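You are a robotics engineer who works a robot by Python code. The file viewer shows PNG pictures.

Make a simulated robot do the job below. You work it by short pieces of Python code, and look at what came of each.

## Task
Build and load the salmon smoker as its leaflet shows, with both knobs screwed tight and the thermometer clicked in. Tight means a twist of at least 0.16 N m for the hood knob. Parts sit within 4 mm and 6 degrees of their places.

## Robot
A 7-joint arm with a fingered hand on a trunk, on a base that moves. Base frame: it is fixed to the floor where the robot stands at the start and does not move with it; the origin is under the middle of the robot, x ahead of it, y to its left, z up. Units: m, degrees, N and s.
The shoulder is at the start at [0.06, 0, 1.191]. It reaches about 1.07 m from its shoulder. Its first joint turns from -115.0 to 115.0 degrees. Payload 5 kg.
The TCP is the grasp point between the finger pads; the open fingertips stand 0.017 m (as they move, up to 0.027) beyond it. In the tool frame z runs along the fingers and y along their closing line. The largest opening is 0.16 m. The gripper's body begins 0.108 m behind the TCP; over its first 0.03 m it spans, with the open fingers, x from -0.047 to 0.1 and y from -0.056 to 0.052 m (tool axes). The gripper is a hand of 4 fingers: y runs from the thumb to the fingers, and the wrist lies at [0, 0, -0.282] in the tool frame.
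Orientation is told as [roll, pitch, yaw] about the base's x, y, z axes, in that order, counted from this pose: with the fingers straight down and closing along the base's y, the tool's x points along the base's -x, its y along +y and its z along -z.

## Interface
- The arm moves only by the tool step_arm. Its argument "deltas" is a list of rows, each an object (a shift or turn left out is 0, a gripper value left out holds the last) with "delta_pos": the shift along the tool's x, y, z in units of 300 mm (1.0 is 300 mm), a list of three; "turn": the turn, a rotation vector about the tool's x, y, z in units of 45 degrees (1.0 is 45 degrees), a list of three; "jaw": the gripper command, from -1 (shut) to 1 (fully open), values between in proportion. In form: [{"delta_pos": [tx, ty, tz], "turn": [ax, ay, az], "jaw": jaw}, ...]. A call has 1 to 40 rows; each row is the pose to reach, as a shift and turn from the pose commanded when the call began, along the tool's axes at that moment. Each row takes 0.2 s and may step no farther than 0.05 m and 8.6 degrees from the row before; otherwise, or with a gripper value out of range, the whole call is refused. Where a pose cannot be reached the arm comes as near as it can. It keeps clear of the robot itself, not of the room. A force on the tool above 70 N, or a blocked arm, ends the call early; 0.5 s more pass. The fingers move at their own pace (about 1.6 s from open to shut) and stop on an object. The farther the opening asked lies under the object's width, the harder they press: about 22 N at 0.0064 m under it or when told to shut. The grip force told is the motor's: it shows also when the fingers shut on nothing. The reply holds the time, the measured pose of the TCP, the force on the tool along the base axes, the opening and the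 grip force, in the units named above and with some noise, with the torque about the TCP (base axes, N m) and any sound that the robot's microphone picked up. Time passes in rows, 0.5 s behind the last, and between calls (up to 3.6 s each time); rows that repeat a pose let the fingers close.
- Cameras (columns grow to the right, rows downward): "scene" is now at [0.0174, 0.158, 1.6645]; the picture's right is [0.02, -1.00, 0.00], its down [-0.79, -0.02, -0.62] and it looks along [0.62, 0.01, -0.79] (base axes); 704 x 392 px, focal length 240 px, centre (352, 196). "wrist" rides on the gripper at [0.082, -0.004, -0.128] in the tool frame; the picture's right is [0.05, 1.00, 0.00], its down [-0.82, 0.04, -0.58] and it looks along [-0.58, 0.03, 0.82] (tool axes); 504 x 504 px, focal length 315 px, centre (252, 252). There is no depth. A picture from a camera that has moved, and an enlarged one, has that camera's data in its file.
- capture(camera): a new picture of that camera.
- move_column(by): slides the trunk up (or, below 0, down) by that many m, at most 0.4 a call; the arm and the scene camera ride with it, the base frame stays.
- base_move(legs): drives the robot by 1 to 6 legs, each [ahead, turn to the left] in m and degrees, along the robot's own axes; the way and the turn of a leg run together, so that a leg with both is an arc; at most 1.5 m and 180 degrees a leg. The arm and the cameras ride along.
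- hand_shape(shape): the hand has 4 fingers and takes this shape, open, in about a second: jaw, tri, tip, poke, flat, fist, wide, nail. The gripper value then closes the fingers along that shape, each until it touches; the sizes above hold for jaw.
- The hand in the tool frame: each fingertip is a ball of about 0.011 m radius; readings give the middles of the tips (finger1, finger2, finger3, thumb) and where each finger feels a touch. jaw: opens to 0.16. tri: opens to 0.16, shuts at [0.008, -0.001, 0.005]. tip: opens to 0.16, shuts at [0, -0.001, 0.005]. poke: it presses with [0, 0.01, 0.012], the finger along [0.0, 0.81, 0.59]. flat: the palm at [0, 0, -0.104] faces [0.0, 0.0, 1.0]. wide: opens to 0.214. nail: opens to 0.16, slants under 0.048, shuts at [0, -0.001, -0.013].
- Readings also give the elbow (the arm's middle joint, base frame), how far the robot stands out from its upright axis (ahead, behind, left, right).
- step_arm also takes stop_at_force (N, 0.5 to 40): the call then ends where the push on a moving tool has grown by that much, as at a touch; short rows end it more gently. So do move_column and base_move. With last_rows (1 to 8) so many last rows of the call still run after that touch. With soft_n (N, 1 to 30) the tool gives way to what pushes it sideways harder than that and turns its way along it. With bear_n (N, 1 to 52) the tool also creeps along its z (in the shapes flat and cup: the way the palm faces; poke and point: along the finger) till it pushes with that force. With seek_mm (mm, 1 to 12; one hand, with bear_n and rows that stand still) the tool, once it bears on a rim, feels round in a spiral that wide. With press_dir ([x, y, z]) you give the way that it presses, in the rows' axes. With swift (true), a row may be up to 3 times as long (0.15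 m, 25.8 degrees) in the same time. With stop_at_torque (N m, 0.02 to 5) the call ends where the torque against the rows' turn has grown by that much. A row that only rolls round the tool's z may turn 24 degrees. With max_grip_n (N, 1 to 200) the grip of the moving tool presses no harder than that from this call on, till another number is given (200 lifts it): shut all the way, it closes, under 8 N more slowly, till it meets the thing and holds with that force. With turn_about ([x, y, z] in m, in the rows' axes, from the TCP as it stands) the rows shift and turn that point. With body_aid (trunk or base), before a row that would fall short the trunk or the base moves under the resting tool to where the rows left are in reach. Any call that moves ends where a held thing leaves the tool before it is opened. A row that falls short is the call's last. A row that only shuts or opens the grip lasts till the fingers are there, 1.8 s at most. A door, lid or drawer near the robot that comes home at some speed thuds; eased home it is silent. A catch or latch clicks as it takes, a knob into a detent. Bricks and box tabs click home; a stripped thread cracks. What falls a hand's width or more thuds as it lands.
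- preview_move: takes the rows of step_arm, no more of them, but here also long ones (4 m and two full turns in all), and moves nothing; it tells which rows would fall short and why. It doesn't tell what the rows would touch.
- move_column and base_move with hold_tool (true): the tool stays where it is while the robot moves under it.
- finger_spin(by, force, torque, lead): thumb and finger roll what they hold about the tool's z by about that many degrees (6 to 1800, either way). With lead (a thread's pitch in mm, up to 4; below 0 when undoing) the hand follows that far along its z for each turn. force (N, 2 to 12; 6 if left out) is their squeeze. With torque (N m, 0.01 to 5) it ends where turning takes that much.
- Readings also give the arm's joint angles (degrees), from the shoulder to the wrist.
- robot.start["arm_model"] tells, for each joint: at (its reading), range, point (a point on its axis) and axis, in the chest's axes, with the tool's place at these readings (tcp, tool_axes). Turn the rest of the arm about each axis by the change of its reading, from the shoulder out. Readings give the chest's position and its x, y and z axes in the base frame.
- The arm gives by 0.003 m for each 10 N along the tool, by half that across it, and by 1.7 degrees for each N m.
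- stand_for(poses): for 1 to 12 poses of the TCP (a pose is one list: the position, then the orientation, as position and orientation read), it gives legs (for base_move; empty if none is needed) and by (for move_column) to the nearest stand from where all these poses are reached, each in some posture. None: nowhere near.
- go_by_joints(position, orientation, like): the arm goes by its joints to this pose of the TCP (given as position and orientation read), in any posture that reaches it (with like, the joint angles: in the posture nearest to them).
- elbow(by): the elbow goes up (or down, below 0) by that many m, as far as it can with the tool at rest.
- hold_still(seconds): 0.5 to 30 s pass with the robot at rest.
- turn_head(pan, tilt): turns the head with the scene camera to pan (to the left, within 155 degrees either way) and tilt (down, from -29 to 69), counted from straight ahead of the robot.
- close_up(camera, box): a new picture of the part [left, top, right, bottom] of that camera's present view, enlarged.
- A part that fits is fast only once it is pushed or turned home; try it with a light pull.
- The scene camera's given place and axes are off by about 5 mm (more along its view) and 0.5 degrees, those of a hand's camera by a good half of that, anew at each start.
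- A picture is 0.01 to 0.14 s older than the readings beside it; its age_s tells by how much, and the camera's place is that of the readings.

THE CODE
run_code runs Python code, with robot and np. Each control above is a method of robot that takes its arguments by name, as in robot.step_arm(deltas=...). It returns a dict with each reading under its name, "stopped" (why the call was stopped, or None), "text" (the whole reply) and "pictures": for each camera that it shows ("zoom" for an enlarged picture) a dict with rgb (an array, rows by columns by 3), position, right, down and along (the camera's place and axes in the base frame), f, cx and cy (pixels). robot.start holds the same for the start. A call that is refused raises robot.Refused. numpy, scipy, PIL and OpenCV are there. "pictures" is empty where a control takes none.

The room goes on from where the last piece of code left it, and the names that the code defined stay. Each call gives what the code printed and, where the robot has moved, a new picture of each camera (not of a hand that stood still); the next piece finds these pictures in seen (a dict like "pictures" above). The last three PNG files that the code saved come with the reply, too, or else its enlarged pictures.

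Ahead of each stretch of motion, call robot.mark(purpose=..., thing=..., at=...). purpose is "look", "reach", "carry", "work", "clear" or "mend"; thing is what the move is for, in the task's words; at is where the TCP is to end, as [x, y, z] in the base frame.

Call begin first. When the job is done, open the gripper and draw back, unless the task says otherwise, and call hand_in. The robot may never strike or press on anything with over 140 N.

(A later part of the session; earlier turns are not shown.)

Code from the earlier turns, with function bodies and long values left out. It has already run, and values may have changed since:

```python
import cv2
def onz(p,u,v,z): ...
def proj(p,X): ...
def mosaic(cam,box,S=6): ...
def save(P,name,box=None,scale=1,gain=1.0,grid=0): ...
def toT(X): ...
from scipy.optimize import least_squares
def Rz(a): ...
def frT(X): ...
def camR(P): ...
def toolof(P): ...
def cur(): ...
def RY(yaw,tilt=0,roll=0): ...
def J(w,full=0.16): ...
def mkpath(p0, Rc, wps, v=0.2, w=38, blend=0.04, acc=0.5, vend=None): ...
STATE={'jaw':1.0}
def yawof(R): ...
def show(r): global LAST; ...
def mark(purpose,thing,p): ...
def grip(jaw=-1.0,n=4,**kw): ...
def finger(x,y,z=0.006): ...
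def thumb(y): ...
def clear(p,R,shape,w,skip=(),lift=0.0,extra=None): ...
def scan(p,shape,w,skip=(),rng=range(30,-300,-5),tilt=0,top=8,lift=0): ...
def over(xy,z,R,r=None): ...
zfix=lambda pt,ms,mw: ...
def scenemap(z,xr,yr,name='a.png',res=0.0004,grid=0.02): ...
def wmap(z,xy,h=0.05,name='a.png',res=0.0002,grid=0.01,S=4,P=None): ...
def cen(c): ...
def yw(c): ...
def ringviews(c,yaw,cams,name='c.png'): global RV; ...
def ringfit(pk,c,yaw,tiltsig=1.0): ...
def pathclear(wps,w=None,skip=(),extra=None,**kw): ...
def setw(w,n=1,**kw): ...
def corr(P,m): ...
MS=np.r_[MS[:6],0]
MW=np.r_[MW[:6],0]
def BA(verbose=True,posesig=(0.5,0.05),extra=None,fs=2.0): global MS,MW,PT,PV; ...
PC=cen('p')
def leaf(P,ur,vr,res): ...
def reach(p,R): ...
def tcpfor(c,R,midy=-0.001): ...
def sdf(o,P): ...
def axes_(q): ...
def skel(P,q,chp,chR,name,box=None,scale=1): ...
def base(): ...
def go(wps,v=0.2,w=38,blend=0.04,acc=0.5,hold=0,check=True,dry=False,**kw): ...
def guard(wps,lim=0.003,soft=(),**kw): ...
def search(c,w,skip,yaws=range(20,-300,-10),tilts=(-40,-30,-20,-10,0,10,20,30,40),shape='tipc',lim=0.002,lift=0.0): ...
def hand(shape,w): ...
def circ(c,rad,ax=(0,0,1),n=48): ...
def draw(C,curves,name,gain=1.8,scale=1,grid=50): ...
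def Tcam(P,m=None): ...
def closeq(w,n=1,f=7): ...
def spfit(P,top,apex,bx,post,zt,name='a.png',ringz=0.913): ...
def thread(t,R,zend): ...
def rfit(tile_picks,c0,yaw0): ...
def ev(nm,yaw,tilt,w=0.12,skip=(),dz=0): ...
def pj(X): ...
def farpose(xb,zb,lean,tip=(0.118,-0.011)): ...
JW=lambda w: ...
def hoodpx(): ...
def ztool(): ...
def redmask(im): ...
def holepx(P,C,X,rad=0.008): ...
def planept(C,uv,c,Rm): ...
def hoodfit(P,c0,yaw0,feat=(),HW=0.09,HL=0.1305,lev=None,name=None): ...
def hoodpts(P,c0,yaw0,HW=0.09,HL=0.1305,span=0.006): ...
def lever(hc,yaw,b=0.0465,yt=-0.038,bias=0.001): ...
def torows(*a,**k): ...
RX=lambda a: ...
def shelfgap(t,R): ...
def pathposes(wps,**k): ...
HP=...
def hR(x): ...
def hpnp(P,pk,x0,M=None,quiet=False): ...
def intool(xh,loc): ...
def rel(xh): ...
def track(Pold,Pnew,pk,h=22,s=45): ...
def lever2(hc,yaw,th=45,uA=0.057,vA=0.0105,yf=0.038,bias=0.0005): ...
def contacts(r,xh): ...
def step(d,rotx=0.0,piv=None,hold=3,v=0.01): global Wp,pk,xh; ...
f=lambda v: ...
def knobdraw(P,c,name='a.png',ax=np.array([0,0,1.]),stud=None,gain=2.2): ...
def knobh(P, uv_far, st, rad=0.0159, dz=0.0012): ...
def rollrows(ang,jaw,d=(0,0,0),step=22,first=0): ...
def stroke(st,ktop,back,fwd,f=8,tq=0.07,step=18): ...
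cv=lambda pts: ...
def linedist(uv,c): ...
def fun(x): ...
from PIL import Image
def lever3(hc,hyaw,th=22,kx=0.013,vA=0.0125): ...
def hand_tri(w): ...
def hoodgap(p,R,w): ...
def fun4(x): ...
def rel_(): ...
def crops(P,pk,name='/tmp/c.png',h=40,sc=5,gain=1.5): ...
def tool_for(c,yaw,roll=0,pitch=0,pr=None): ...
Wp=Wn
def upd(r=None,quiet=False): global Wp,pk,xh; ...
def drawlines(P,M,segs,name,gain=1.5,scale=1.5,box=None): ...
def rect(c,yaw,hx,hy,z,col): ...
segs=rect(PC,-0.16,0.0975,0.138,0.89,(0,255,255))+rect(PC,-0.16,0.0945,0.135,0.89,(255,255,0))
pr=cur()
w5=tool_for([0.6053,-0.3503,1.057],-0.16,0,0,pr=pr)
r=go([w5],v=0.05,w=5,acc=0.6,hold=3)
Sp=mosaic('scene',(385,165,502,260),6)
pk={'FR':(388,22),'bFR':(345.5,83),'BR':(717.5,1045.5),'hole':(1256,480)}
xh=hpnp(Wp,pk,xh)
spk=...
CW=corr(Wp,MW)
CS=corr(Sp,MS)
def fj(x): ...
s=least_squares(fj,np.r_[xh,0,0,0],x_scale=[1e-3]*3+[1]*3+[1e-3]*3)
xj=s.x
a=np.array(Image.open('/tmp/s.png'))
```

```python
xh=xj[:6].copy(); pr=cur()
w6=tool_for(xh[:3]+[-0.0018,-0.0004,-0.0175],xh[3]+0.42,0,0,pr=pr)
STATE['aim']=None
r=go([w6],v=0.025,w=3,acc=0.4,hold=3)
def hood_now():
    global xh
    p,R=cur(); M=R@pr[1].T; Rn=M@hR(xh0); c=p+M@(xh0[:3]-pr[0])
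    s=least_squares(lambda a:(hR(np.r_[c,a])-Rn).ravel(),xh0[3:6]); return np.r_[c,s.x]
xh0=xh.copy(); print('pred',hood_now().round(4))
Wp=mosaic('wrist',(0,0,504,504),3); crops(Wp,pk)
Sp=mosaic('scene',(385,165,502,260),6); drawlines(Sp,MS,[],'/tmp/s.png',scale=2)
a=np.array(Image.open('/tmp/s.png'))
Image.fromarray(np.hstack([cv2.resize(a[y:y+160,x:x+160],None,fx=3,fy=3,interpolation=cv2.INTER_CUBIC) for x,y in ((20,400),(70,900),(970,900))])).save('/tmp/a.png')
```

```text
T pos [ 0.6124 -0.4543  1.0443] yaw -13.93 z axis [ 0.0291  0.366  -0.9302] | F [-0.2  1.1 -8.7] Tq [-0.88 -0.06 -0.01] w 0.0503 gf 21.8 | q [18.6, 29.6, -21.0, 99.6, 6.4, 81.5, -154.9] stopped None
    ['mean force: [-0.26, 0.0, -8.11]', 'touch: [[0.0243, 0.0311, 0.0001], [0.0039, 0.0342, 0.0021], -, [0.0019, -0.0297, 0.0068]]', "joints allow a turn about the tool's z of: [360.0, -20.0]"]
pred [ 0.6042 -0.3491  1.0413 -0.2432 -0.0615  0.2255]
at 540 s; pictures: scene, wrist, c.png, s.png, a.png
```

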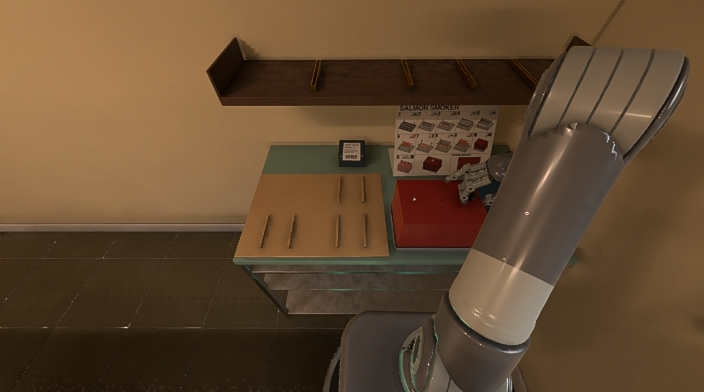

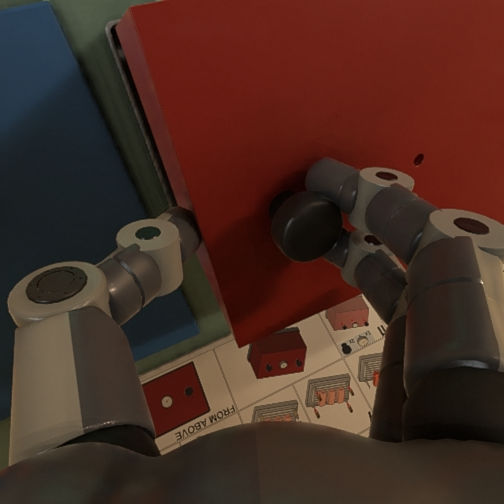

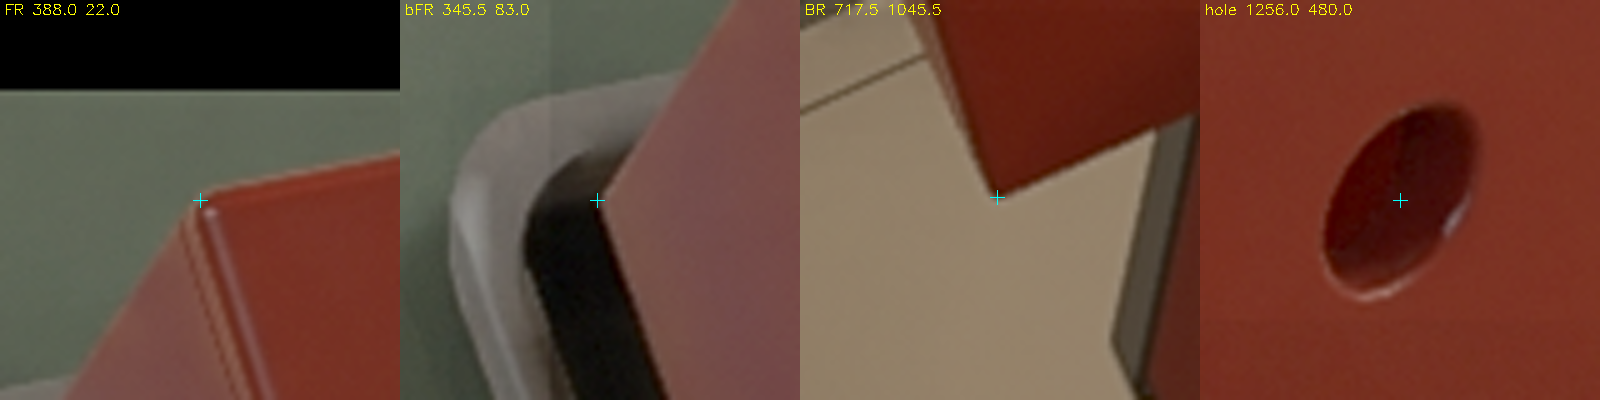

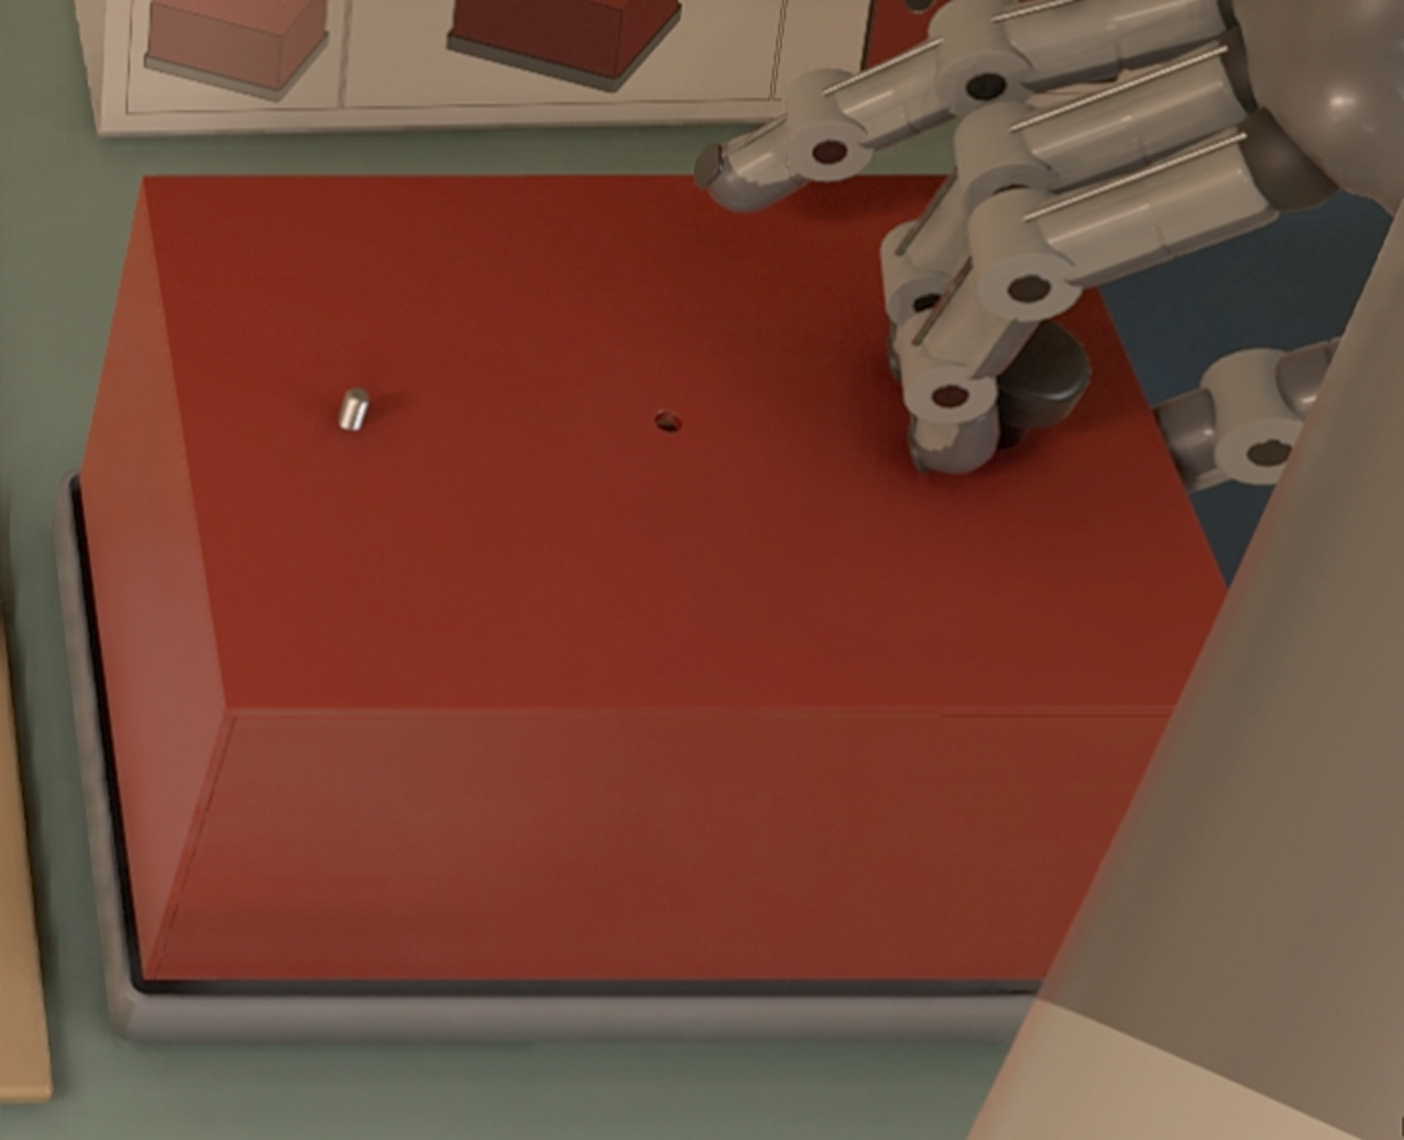

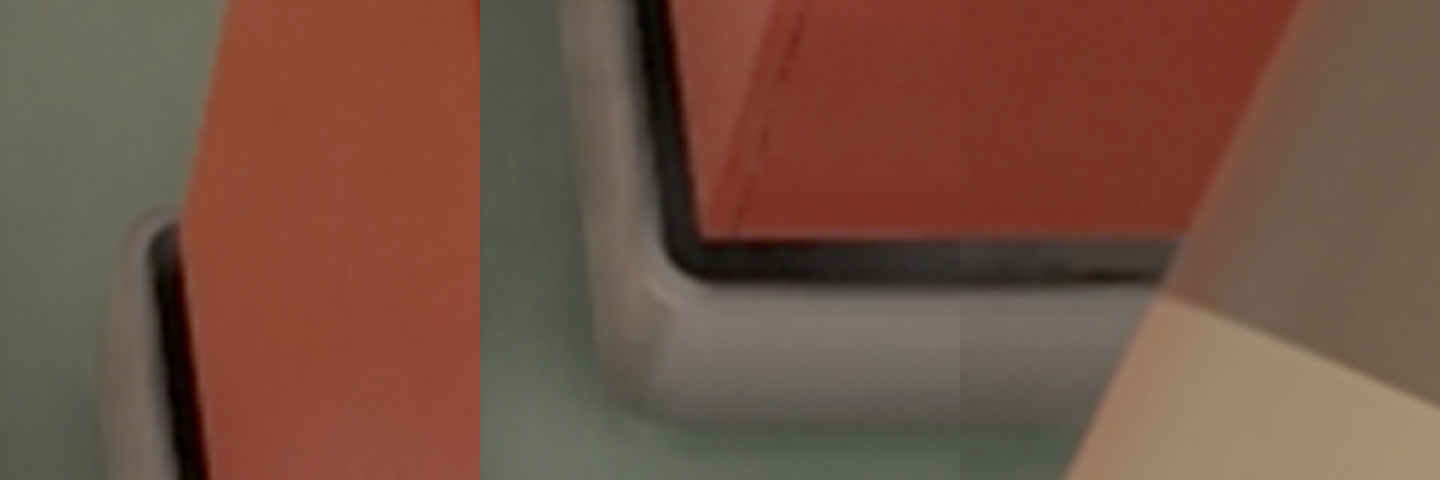

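```python
p,R=cur(); STATE['aim']=None
r=go([(p+[0.0004,-0.0008,-0.034],R)],v=0.016,w=3,acc=0.4,hold=2,stop_at_force=3.0)
print('pred',hood_now().round(4))
Wp=mosaic('wrist',(0,0,504,504),3); crops(Wp,pk)
Sp=mosaic('scene',(385,165,502,260),6); drawlines(Sp,MS,[],'/tmp/s.png',scale=2)
```

```text
T pos [ 0.6134 -0.455   1.0134] yaw -13.77 z axis [ 0.0277  0.3663 -0.9301] | F [-1.  -0.2 -6.4] Tq [-0.88 -0.09  0.  ] w 0.0503 gf 21.9 | q [19.3, 32.2, -20.1, 100.3, 9.0, 77.8, -155.3] stopped stopped in row 13: the force on the tool changed by as much as was asked; the commanded pose now lies on the row's line, as far along as the tool got
    ['touch: [[0.0253, 0.0309, 0.0002], [0.0033, 0.034, 0.0015], -, [0.0018, -0.0296, 0.0068]]', "joints allow a turn about the tool's z of: [360.0, -70.0]", "stopped in row 13: the force on the tool changed by as much as was asked; the commanded pose now lies on the row's line, as far along as the tool got"]
pred [ 0.6049 -0.3498  1.0104 -0.0727 -0.0477  0.2417]
at 543 s; pictures: scene, wrist, c.png, s.png
```

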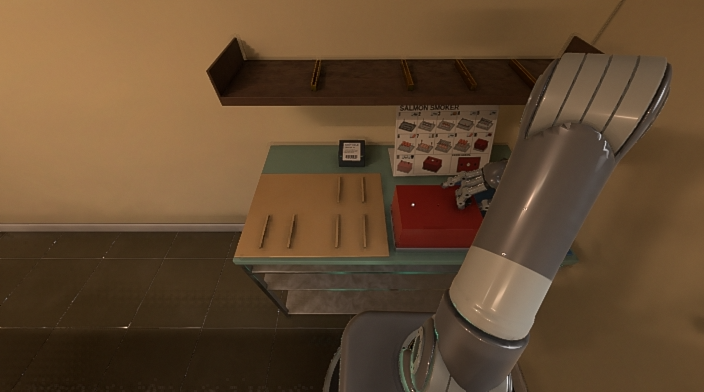

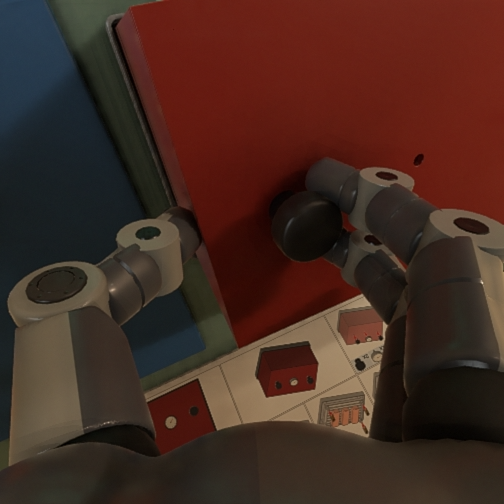

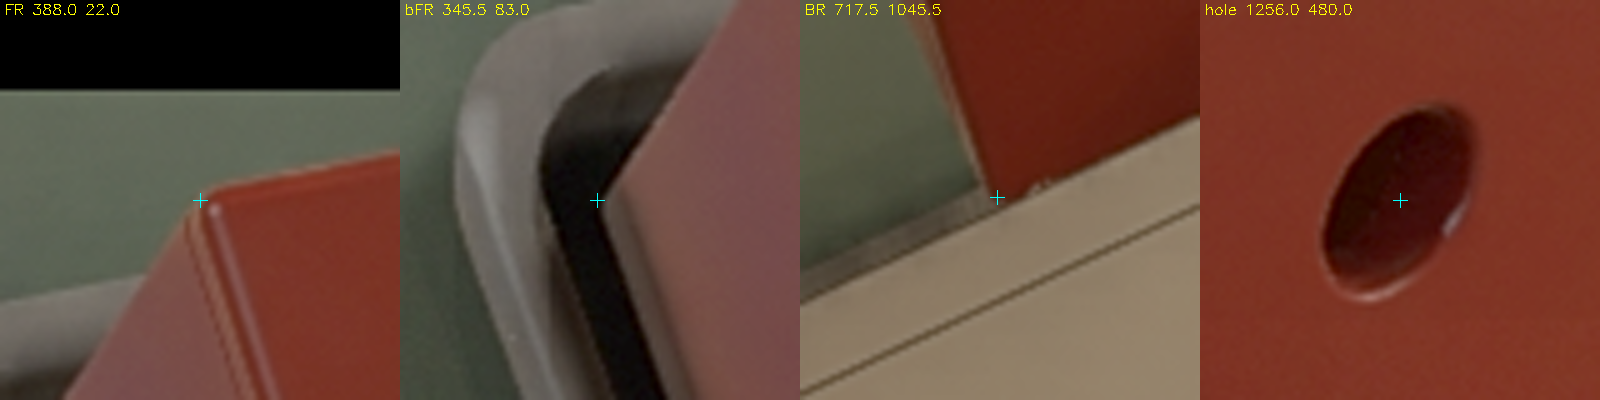

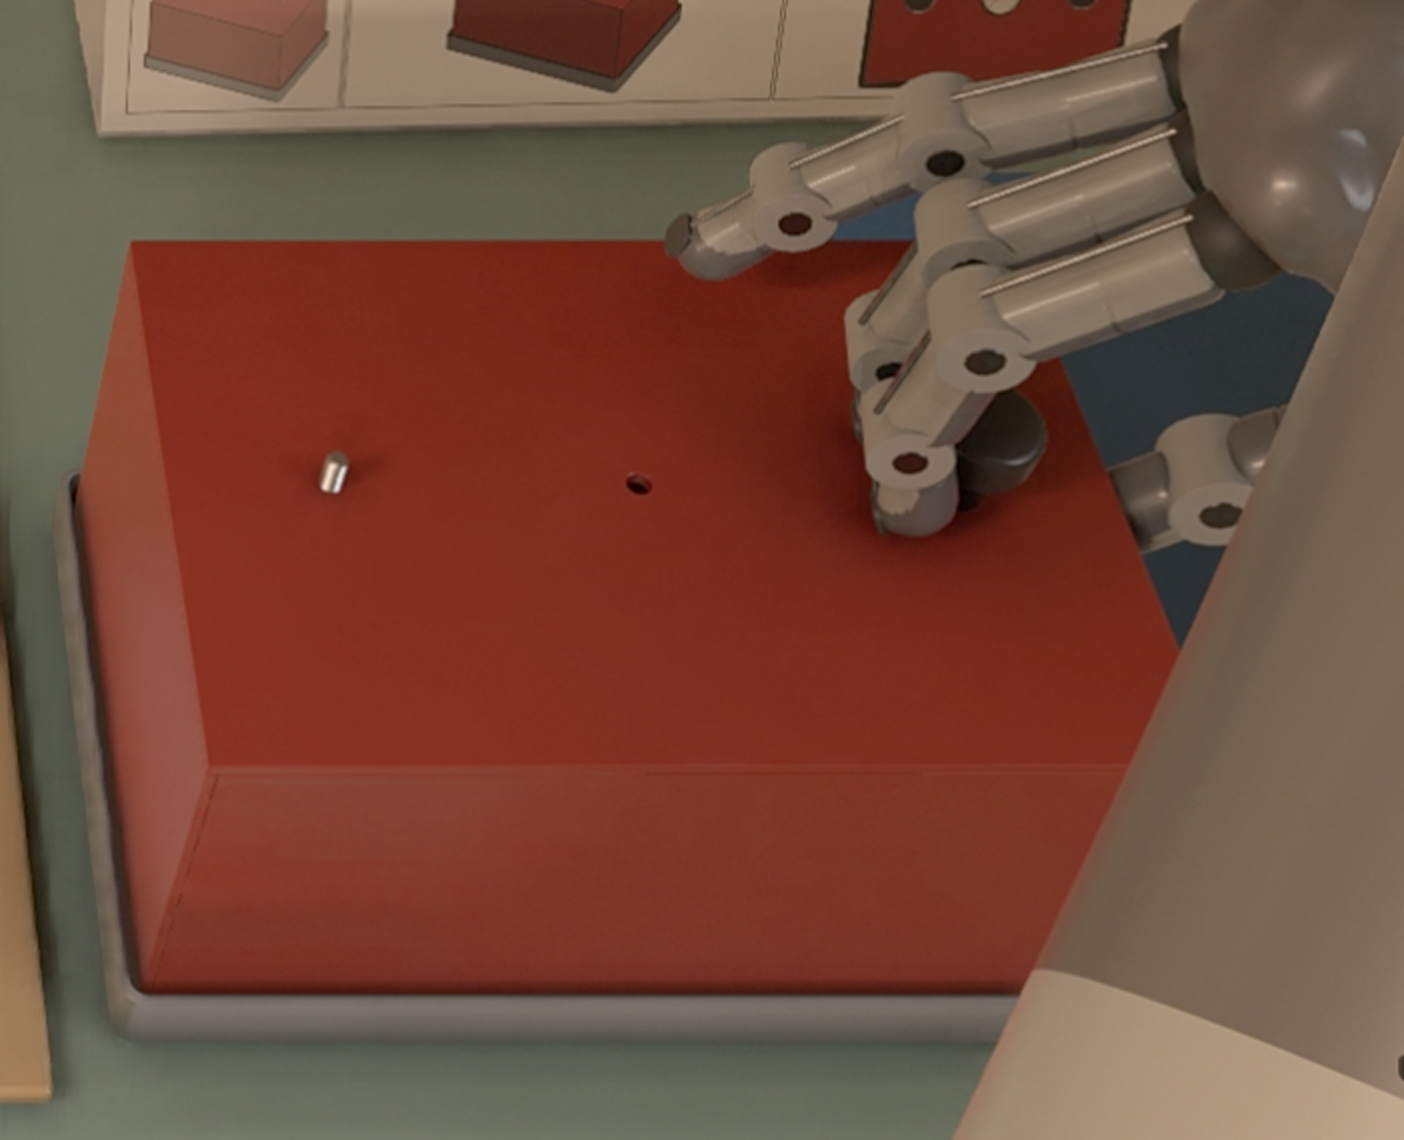

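```python
hc=np.array([0.6049,-0.3498,1.0104]); hyaw=-0.07
K2=hc+Rz(hyaw)@np.array([0,-0.085,0])
def knobpose(K,yaw,kx=0.009,dz=0.0283):
    R=RY(yaw); return K+[0,0,dz]-R@np.array([kx,-0.001,0]),R
tk,Rk=knobpose(K2,-14)
p,R=cur()
mark('clear','hood',p)
STATE['aim']=None
r=go([(p+[0,0,-0.0012],RX(-1.0)@R,J(0.095))],v=0.01,w=2.0,acc=0.2,hold=2); print(r['fingertips'],r.get('touch'))
p,R=cur()
wps=[(np.array([0.6135,-0.452,1.032]),RY(-14,0,-10),J(0.095)),(tk+[0,0,0.002],Rk,J(0.062))]
path=mkpath(p,R,wps,0.05,25,0.01,0.3)
for p_,R_,j_ in path: print(p_.round(3),round((j_+1)*0.08,3),hoodgap(p_,R_,(j_+1)*0.08))
```

```text
T pos [ 0.6126 -0.4554  1.0123] yaw -13.81 z axis [ 0.027   0.3513 -0.9359] | F [-0.6 -0.3  0.8] Tq [-0.    0.01  0.  ] w 0.0956 gf 0.1 | q [18.8, 32.0, -20.3, 100.8, 8.9, 76.6, -154.4] stopped None
    ['mean force: [0.01, -0.15, 0.19]', "joints allow a turn about the tool's z of: [360.0, -70.0]"]
[[0.0301, 0.0576, 0.0061], [0.0004, 0.0582, 0.0067], [-0.0301, 0.1244, -0.0155], [0.0, -0.0602, 0.0044]] None
[ 0.613 -0.455  1.015] 0.095 (np.float64(0.0061), np.float64(0.0127))
[ 0.613 -0.454  1.023] 0.095 (np.float64(0.0098), np.float64(0.0152))
[ 0.613 -0.451  1.03 ] 0.095 (np.float64(0.0126), np.float64(0.0183))
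[ 0.614 -0.445  1.036] 0.081 (np.float64(0.01), np.float64(0.0168))
[ 0.614 -0.438  1.039] 0.067 (np.float64(0.0119), np.float64(0.0158))
[ 0.614 -0.436  1.041] 0.062 (np.float64(0.0128), np.float64(0.015))
at 546 s; pictures: scene, wrist
```

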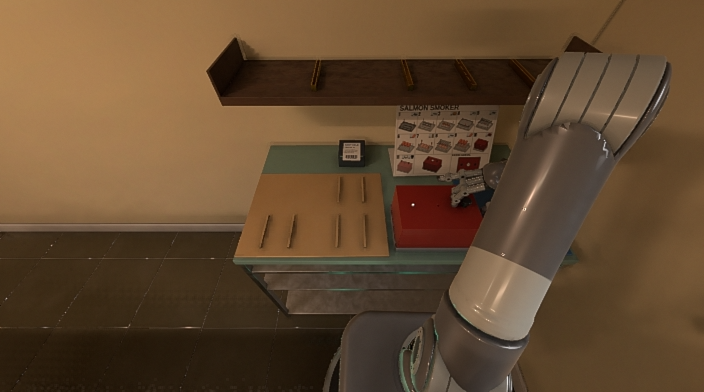

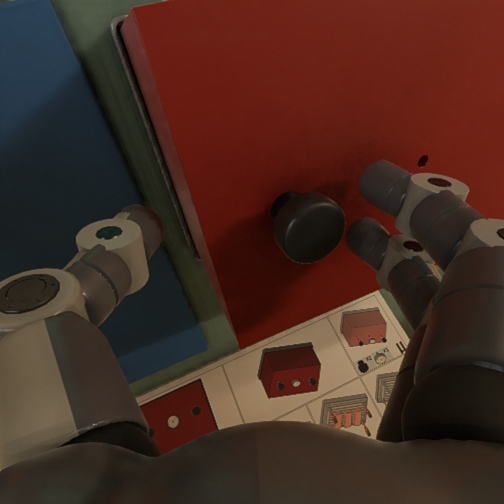

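```python
mark('reach','right hood knob',tk)
wps[-1]=(tk,Rk,J(0.058))
r=go(wps,v=0.05,w=25,blend=0.01,acc=0.3,hold=1)
Wp=mosaic('wrist',(0,0,504,504),3)
knobdraw(Wp,K2+[0,0,0.029],name='/tmp/a.png',stud=K2)
im=np.array(Image.open('/tmp/a.png')); Image.fromarray(cv2.resize(im,None,fx=2/3,fy=2/3,interpolation=cv2.INTER_AREA)).save('/tmp/w.png')
Image.fromarray(im[650:1300,850:1600]).save('/tmp/a.png')
```

```text
T pos [ 0.6135 -0.4372  1.0384] yaw -13.90 z axis [ 0.001 -0.002 -1.   ] | F [0.9 0.1 0.1] Tq [-0.02 -0.03 -0.01] w 0.0551 gf 0.1 | q [0.1, 22.3, -27.3, 109.4, -3.4, 59.8, -127.5] stopped None
    ["joints allow a turn about the tool's z of: [360.0, -50.0]"]
at 547 s; pictures: scene, wrist, w.png, a.png
```

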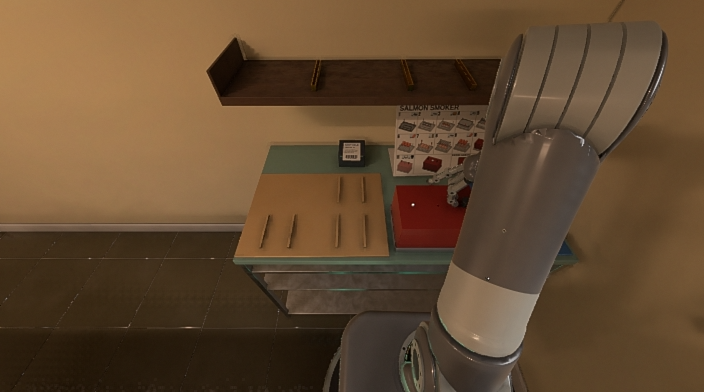

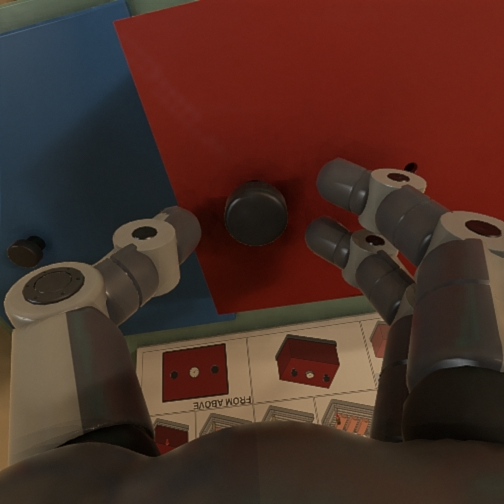

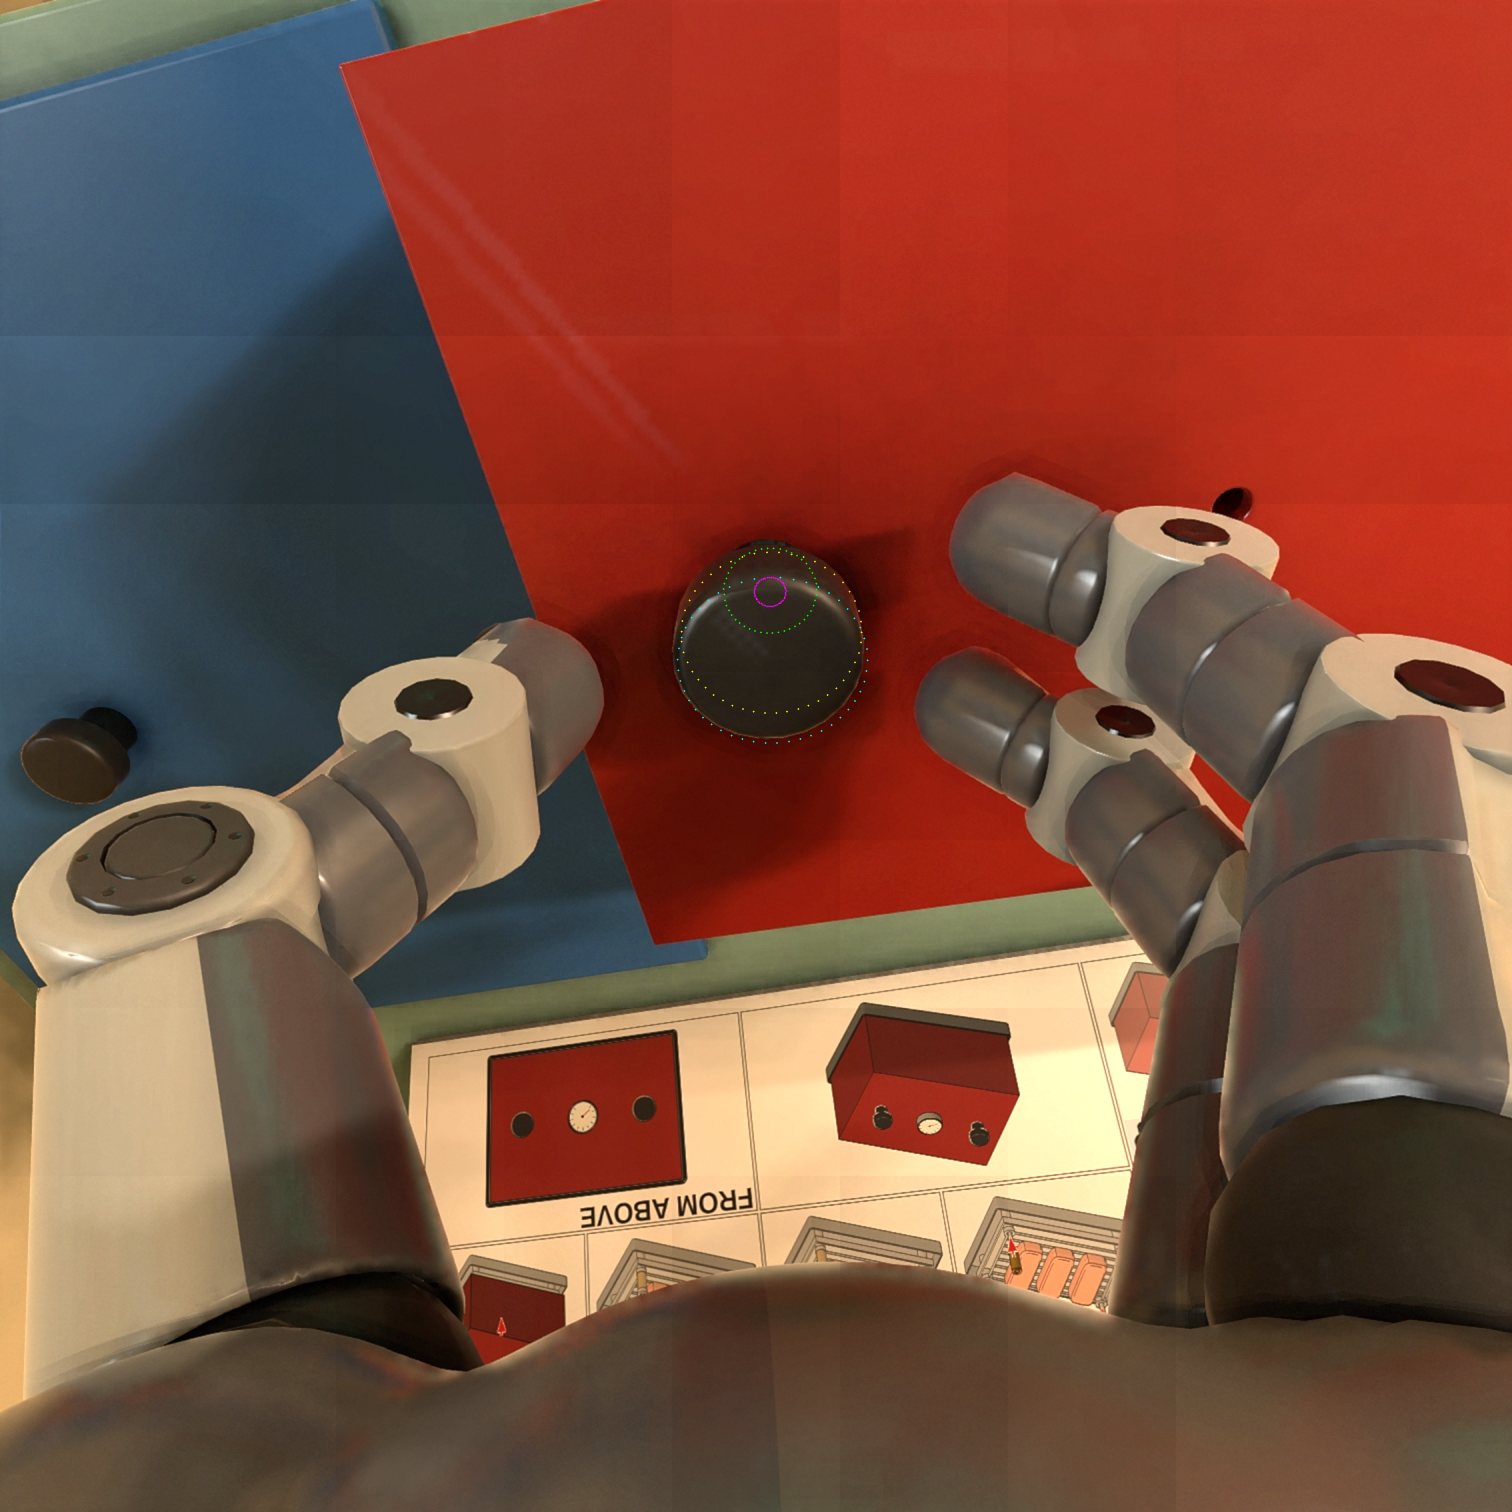

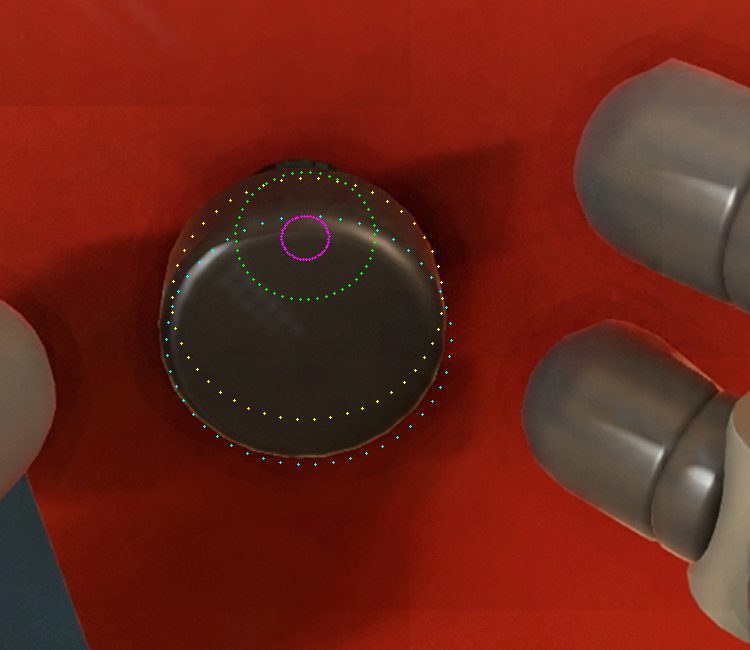

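```python
CW=corr(Wp,MW)
pk2={'FR':(341,66),'BR':(655,944)}
def f4(x): return np.concatenate([np.array(proj(CW,frT(x[:3]+Rz(x[3])@np.array(HP[k]))))[:2]-uv for k,uv in pk2.items()])
s=least_squares(f4,np.r_[hc,hyaw],x_scale=[1e-3]*3+[1]); print(s.x.round(4))
p,R=cur(); K2=K2+R@np.array([0.0008,-0.0006,0]); print('knob',K2.round(4),'in tool',(R.T@(K2-p)).round(4))
kt=R.T@(K2-p)
mark('work','right hood knob',p)
d=np.array([kt[0]-0.009,kt[1]+0.001,0])
r=robot.step_arm(deltas=[{'delta_pos':[float(x/0.3) for x in d],'jaw':J(0.018)}]*4,max_grip_n=16); STATE['jaw']=J(0.018); STATE['aim']=None; show(r); print(r['fingertips'])
def ktorque(r,K):
    p,R=cur(); F=toT(np.array(r.get('mean force',r['contact_force']))); Tq=toT(np.array(r['ft_torque']))
    return round(float((Tq+np.cross(p-K,F))[2]),3),F.round(1)
print(ktorque(r,K2))
```

```text
[ 0.6048 -0.3495  1.0096 -0.3039]
knob [ 0.6039 -0.4352  1.0104] in tool [ 0.0099 -0.0003  0.028 ]
T pos [ 0.614  -0.4368  1.0397] yaw -13.88 z axis [ 0.0018 -0.0019 -1.    ] | F [ 0.1 -1.9  1.2] Tq [ 0.08 -0.    0.  ] w 0.0231 gf 10.2 | q [0.1, 22.3, -27.3, 109.6, -3.3, 59.7, -127.5] stopped None
    ['mean force: [-0.18, -0.17, 0.26]', 'touch: [-, [0.0031, 0.0139, 0.0073], -, [0.0031, -0.0152, 0.0047]]', "joints allow a turn about the tool's z of: [360.0, -50.0]"]
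[[0.0297, 0.0161, 0.0041], [-0.0002, 0.0223, 0.0065], [-0.0302, 0.1165, -0.0079], [-0.0002, -0.0242, 0.0041]]
(-0.001, array([-0.2, -0.1,  0.3]))
at 549 s; pictures: scene, wrist
```

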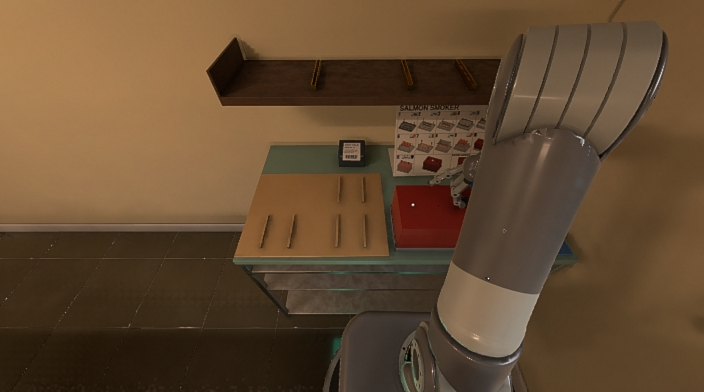

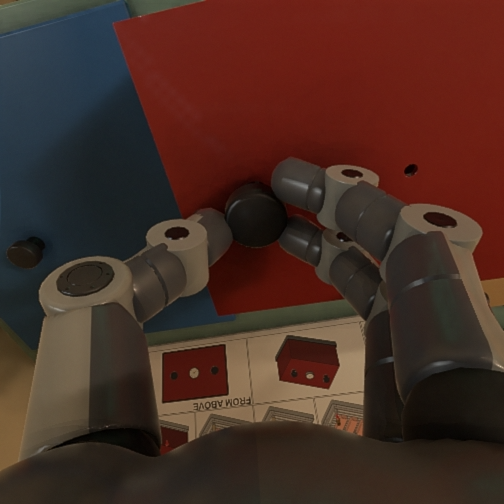

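```python
r=grip(-1.0,n=3,max_grip_n=17); print(r.get('touch'),ktorque(r,K2))
```

```text
T pos [ 0.6139 -0.4372  1.0396] yaw -13.90 z axis [ 0.0022 -0.0014 -1.    ] | F [-0.  -2.9  0.2] Tq [ 0.03  0.01 -0.02] w 0.0216 gf 16.4 | q [0.1, 22.3, -27.3, 109.6, -3.3, 59.7, -127.5] stopped None
    ['mean force: [0.69, -2.03, 0.13]', 'touch: [[0.0223, 0.0084, 0.0035], [0.003, 0.014, 0.0065], -, [0.0028, -0.0141, 0.0044]]', "joints allow a turn about the tool's z of: [360.0, -50.0]"]
[[0.0294, 0.0119, 0.0029], [-0.0002, 0.0223, 0.0065], [-0.0302, 0.0958, 0.0039], [0.0002, -0.0234, 0.0022]]
[[0.0223, 0.0084, 0.0035], [0.003, 0.014, 0.0065], None, [0.0028, -0.0141, 0.0044]] (-0.042, array([-0.4, -2.1,  0.1]))
at 550 s; pictures: scene, wrist
```

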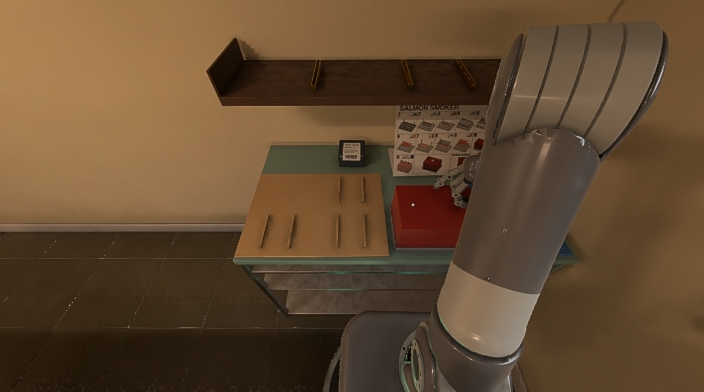

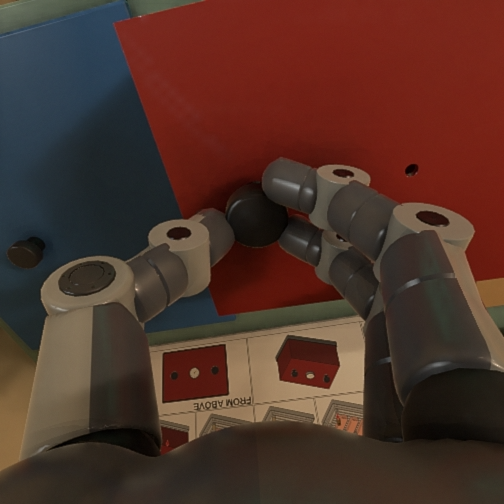

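```python
def twist(angs,tq=None,about=(0.009,-0.0003,0),hold=0,**kw):
    rows=[{'turn':[0,0,float(a/45)]} for a in angs]; rows+=[rows[-1]]*hold
    y0=yawof(cur()[1])
    if tq: kw['stop_at_torque']=tq
    r=robot.step_arm(deltas=rows,turn_about=[float(x) for x in about],**kw); STATE['aim']=None; show(r)
    p,R=cur(); print('turned',round((y0-yawof(R)+20)%360-20,1),'torque about knob',ktorque(r,p+R@np.array(about)),r['fingertips'])
    return r
print(robot.preview_move(deltas=[{'turn':[0,0,a/45]} for a in np.arange(6,241,6.)])['text'][:200])
r=twist(np.r_[3,np.arange(8,237,6.)],tq=0.12)
```

```text
every row is in reach
fingertips at the last pose, as now bent (base frame): [[0.763, -0.1, 1.035], [0.734, -0.087, 1.032], [0.661, -0.12, 1.034], [0.765, -0.054, 1.035]]
T pos [ 0.6132 -0.4396  1.038 ] yaw -22.53 z axis [ 0.0036  0.0027 -1.    ] | F [-0.5 -3.3 -0.9] Tq [ 0.03 -0.05 -0.06] w 0.0212 gf 17.1 | q [-0.6, 22.5, -28.5, 109.7, -2.3, 59.6, -119.9] stopped stopped in row 4: the torque grew by the amount asked; the commanded pose is now the measured one
    ['touch: [[0.024, 0.007, 0.0038], [0.0036, 0.0156, 0.0066], -, [0.0031, -0.0133, 0.0041]]', "joints allow a turn about the tool's z of: [360.0, -60.0]", 'stopped in row 4: the torque grew by the amount asked; the commanded pose is now the measured one']
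turned 8.6 torque about knob (-0.089, array([-0.5, -3.3, -0.9])) [[0.0294, 0.0119, 0.0029], [0.001, 0.021, 0.0056], [-0.0298, 0.0946, 0.0039], [-0.0001, -0.022, 0.003]]
at 551 s; pictures: scene, wrist
```

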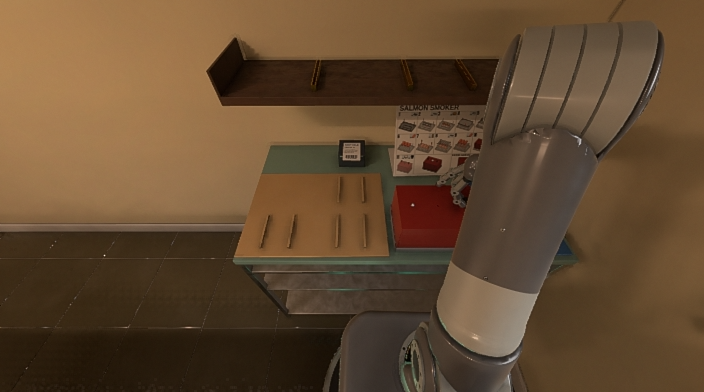

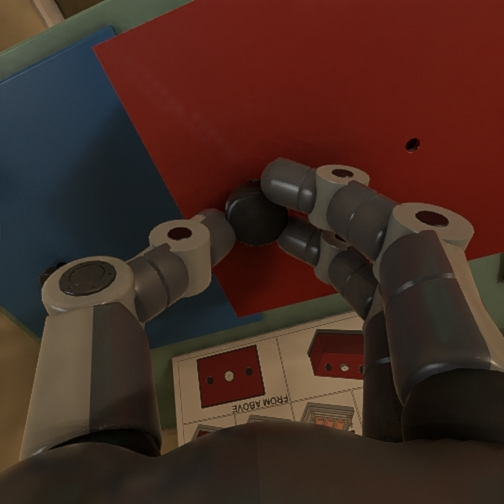

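```python
def tighten(about,first=6,target=0.225,maxn=6):
    a=first; hist=[]
    for i in range(maxn):
        n=max(2,int(np.ceil(a/2)))
        r=twist(np.linspace(0,a,n+1)[1:],about=about,hold=2,max_grip_n=200)
        p,R=cur(); t=ktorque(r,p+R@np.array(about))[0]; hist.append((a,t))
        if t>=target-0.015 or r['stopped']: break
        if i>=2 and t<hist[-3][1]+0.01: break
        a=float(np.clip((target-t)/0.025,2,6))
    print(hist); return r
r=tighten((0.009,0,0))
```

```text
T pos [ 0.6123 -0.4397  1.0388] yaw -28.22 z axis [ 0.0057  0.0038 -1.    ] | F [-0.7 -3.2  0.5] Tq [0.05 0.02 0.24] w 0.0203 gf 22.1 | q [-1.1, 22.6, -29.5, 109.6, -1.5, 59.8, -115.2] stopped None
    ['mean force: [1.28, -1.86, 0.23]', 'touch: [[0.0233, 0.0068, 0.0044], [0.0036, 0.0135, 0.0069], -, [0.0044, -0.0124, 0.0034]]', "joints allow a turn about the tool's z of: [360.0, -70.0]"]
turned 5.7 torque about knob (0.223, array([ 0.2, -2.3,  0.2])) [[0.0301, 0.0111, 0.0022], [0.001, 0.021, 0.0056], [-0.0298, 0.0946, 0.0047], [-0.001, -0.0216, 0.0031]]
[(6, 0.223)]
at 552 s; pictures: scene, wrist
```

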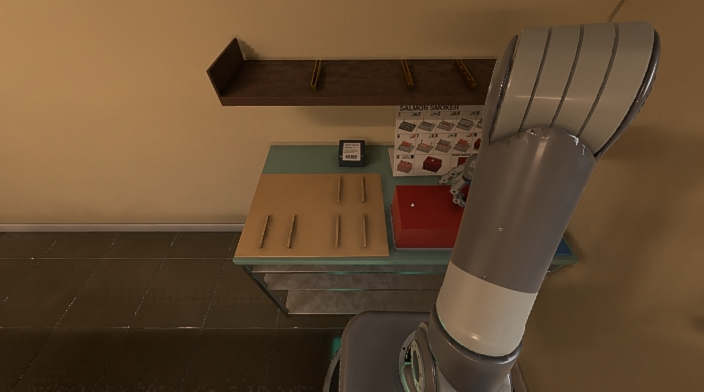

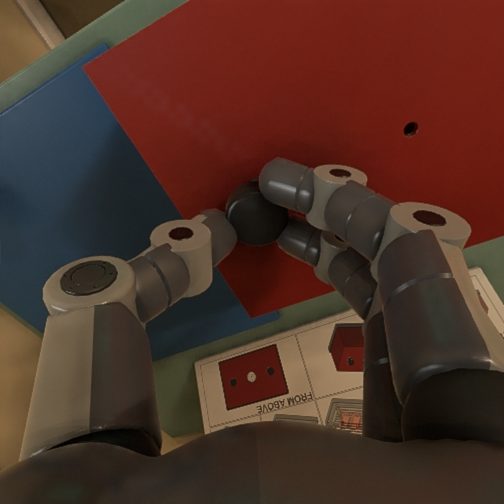

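```python
c=robot.capture(camera='wrist'); print(c.keys())
def torque_now(about,n=12):
    o=[]
    for i in range(n):
        c=robot.capture(camera='wrist')
        if 'ft_torque' not in c: return None
        p,R=toolof(c['pictures']['wrist']); F=np.array(c['contact_force']); o.append((np.array(c['ft_torque'])+np.cross(-R@np.array(about),F))[2])
    return np.mean(o).round(3),np.std(o).round(3)
print(torque_now((0.009,0,0)))
Wp=mosaic('wrist',(0,0,504,504),3); save(Wp,'/tmp/w.png',gain=1.5,scale=0.8)
```

```text
dict_keys(['stopped', 'text', 'taken', 'pictures'])
None
at 552 s; pictures: w.png
```

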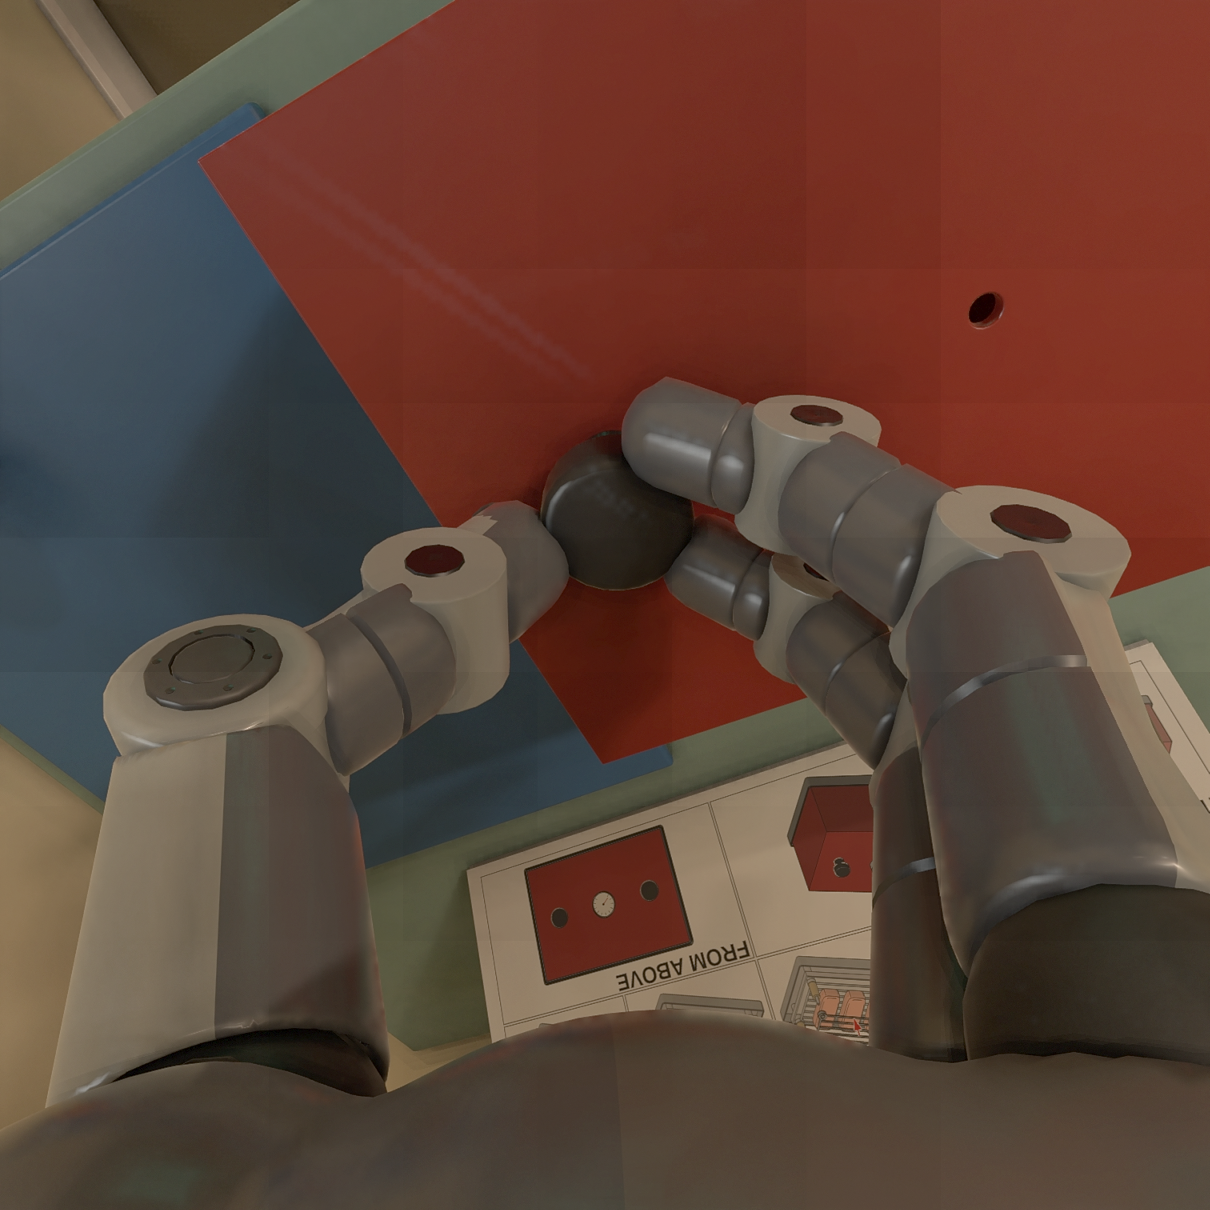

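```python
for i in range(2):
    r=robot.hold_still(seconds=0.5); p,R=cur(); print(r['ft_torque'],ktorque(r,p+R@np.array([0.009,0,0])),r.get('sound'))
# plan the way to the second knob
K1=np.array([0.680,-0.707,0.8675])
print(r['joint angles'])
```

```text
[0.02, 0.0, 0.23] (0.207, array([-0.5, -2.6,  0.2])) None
[0.07, 0.04, 0.25] (0.226, array([-0.2, -3. ,  0.3])) None
[-1.1, 22.6, -29.5, 109.7, -1.6, 59.8, -115.1]
at 553 s; pictures: scene, wrist
```

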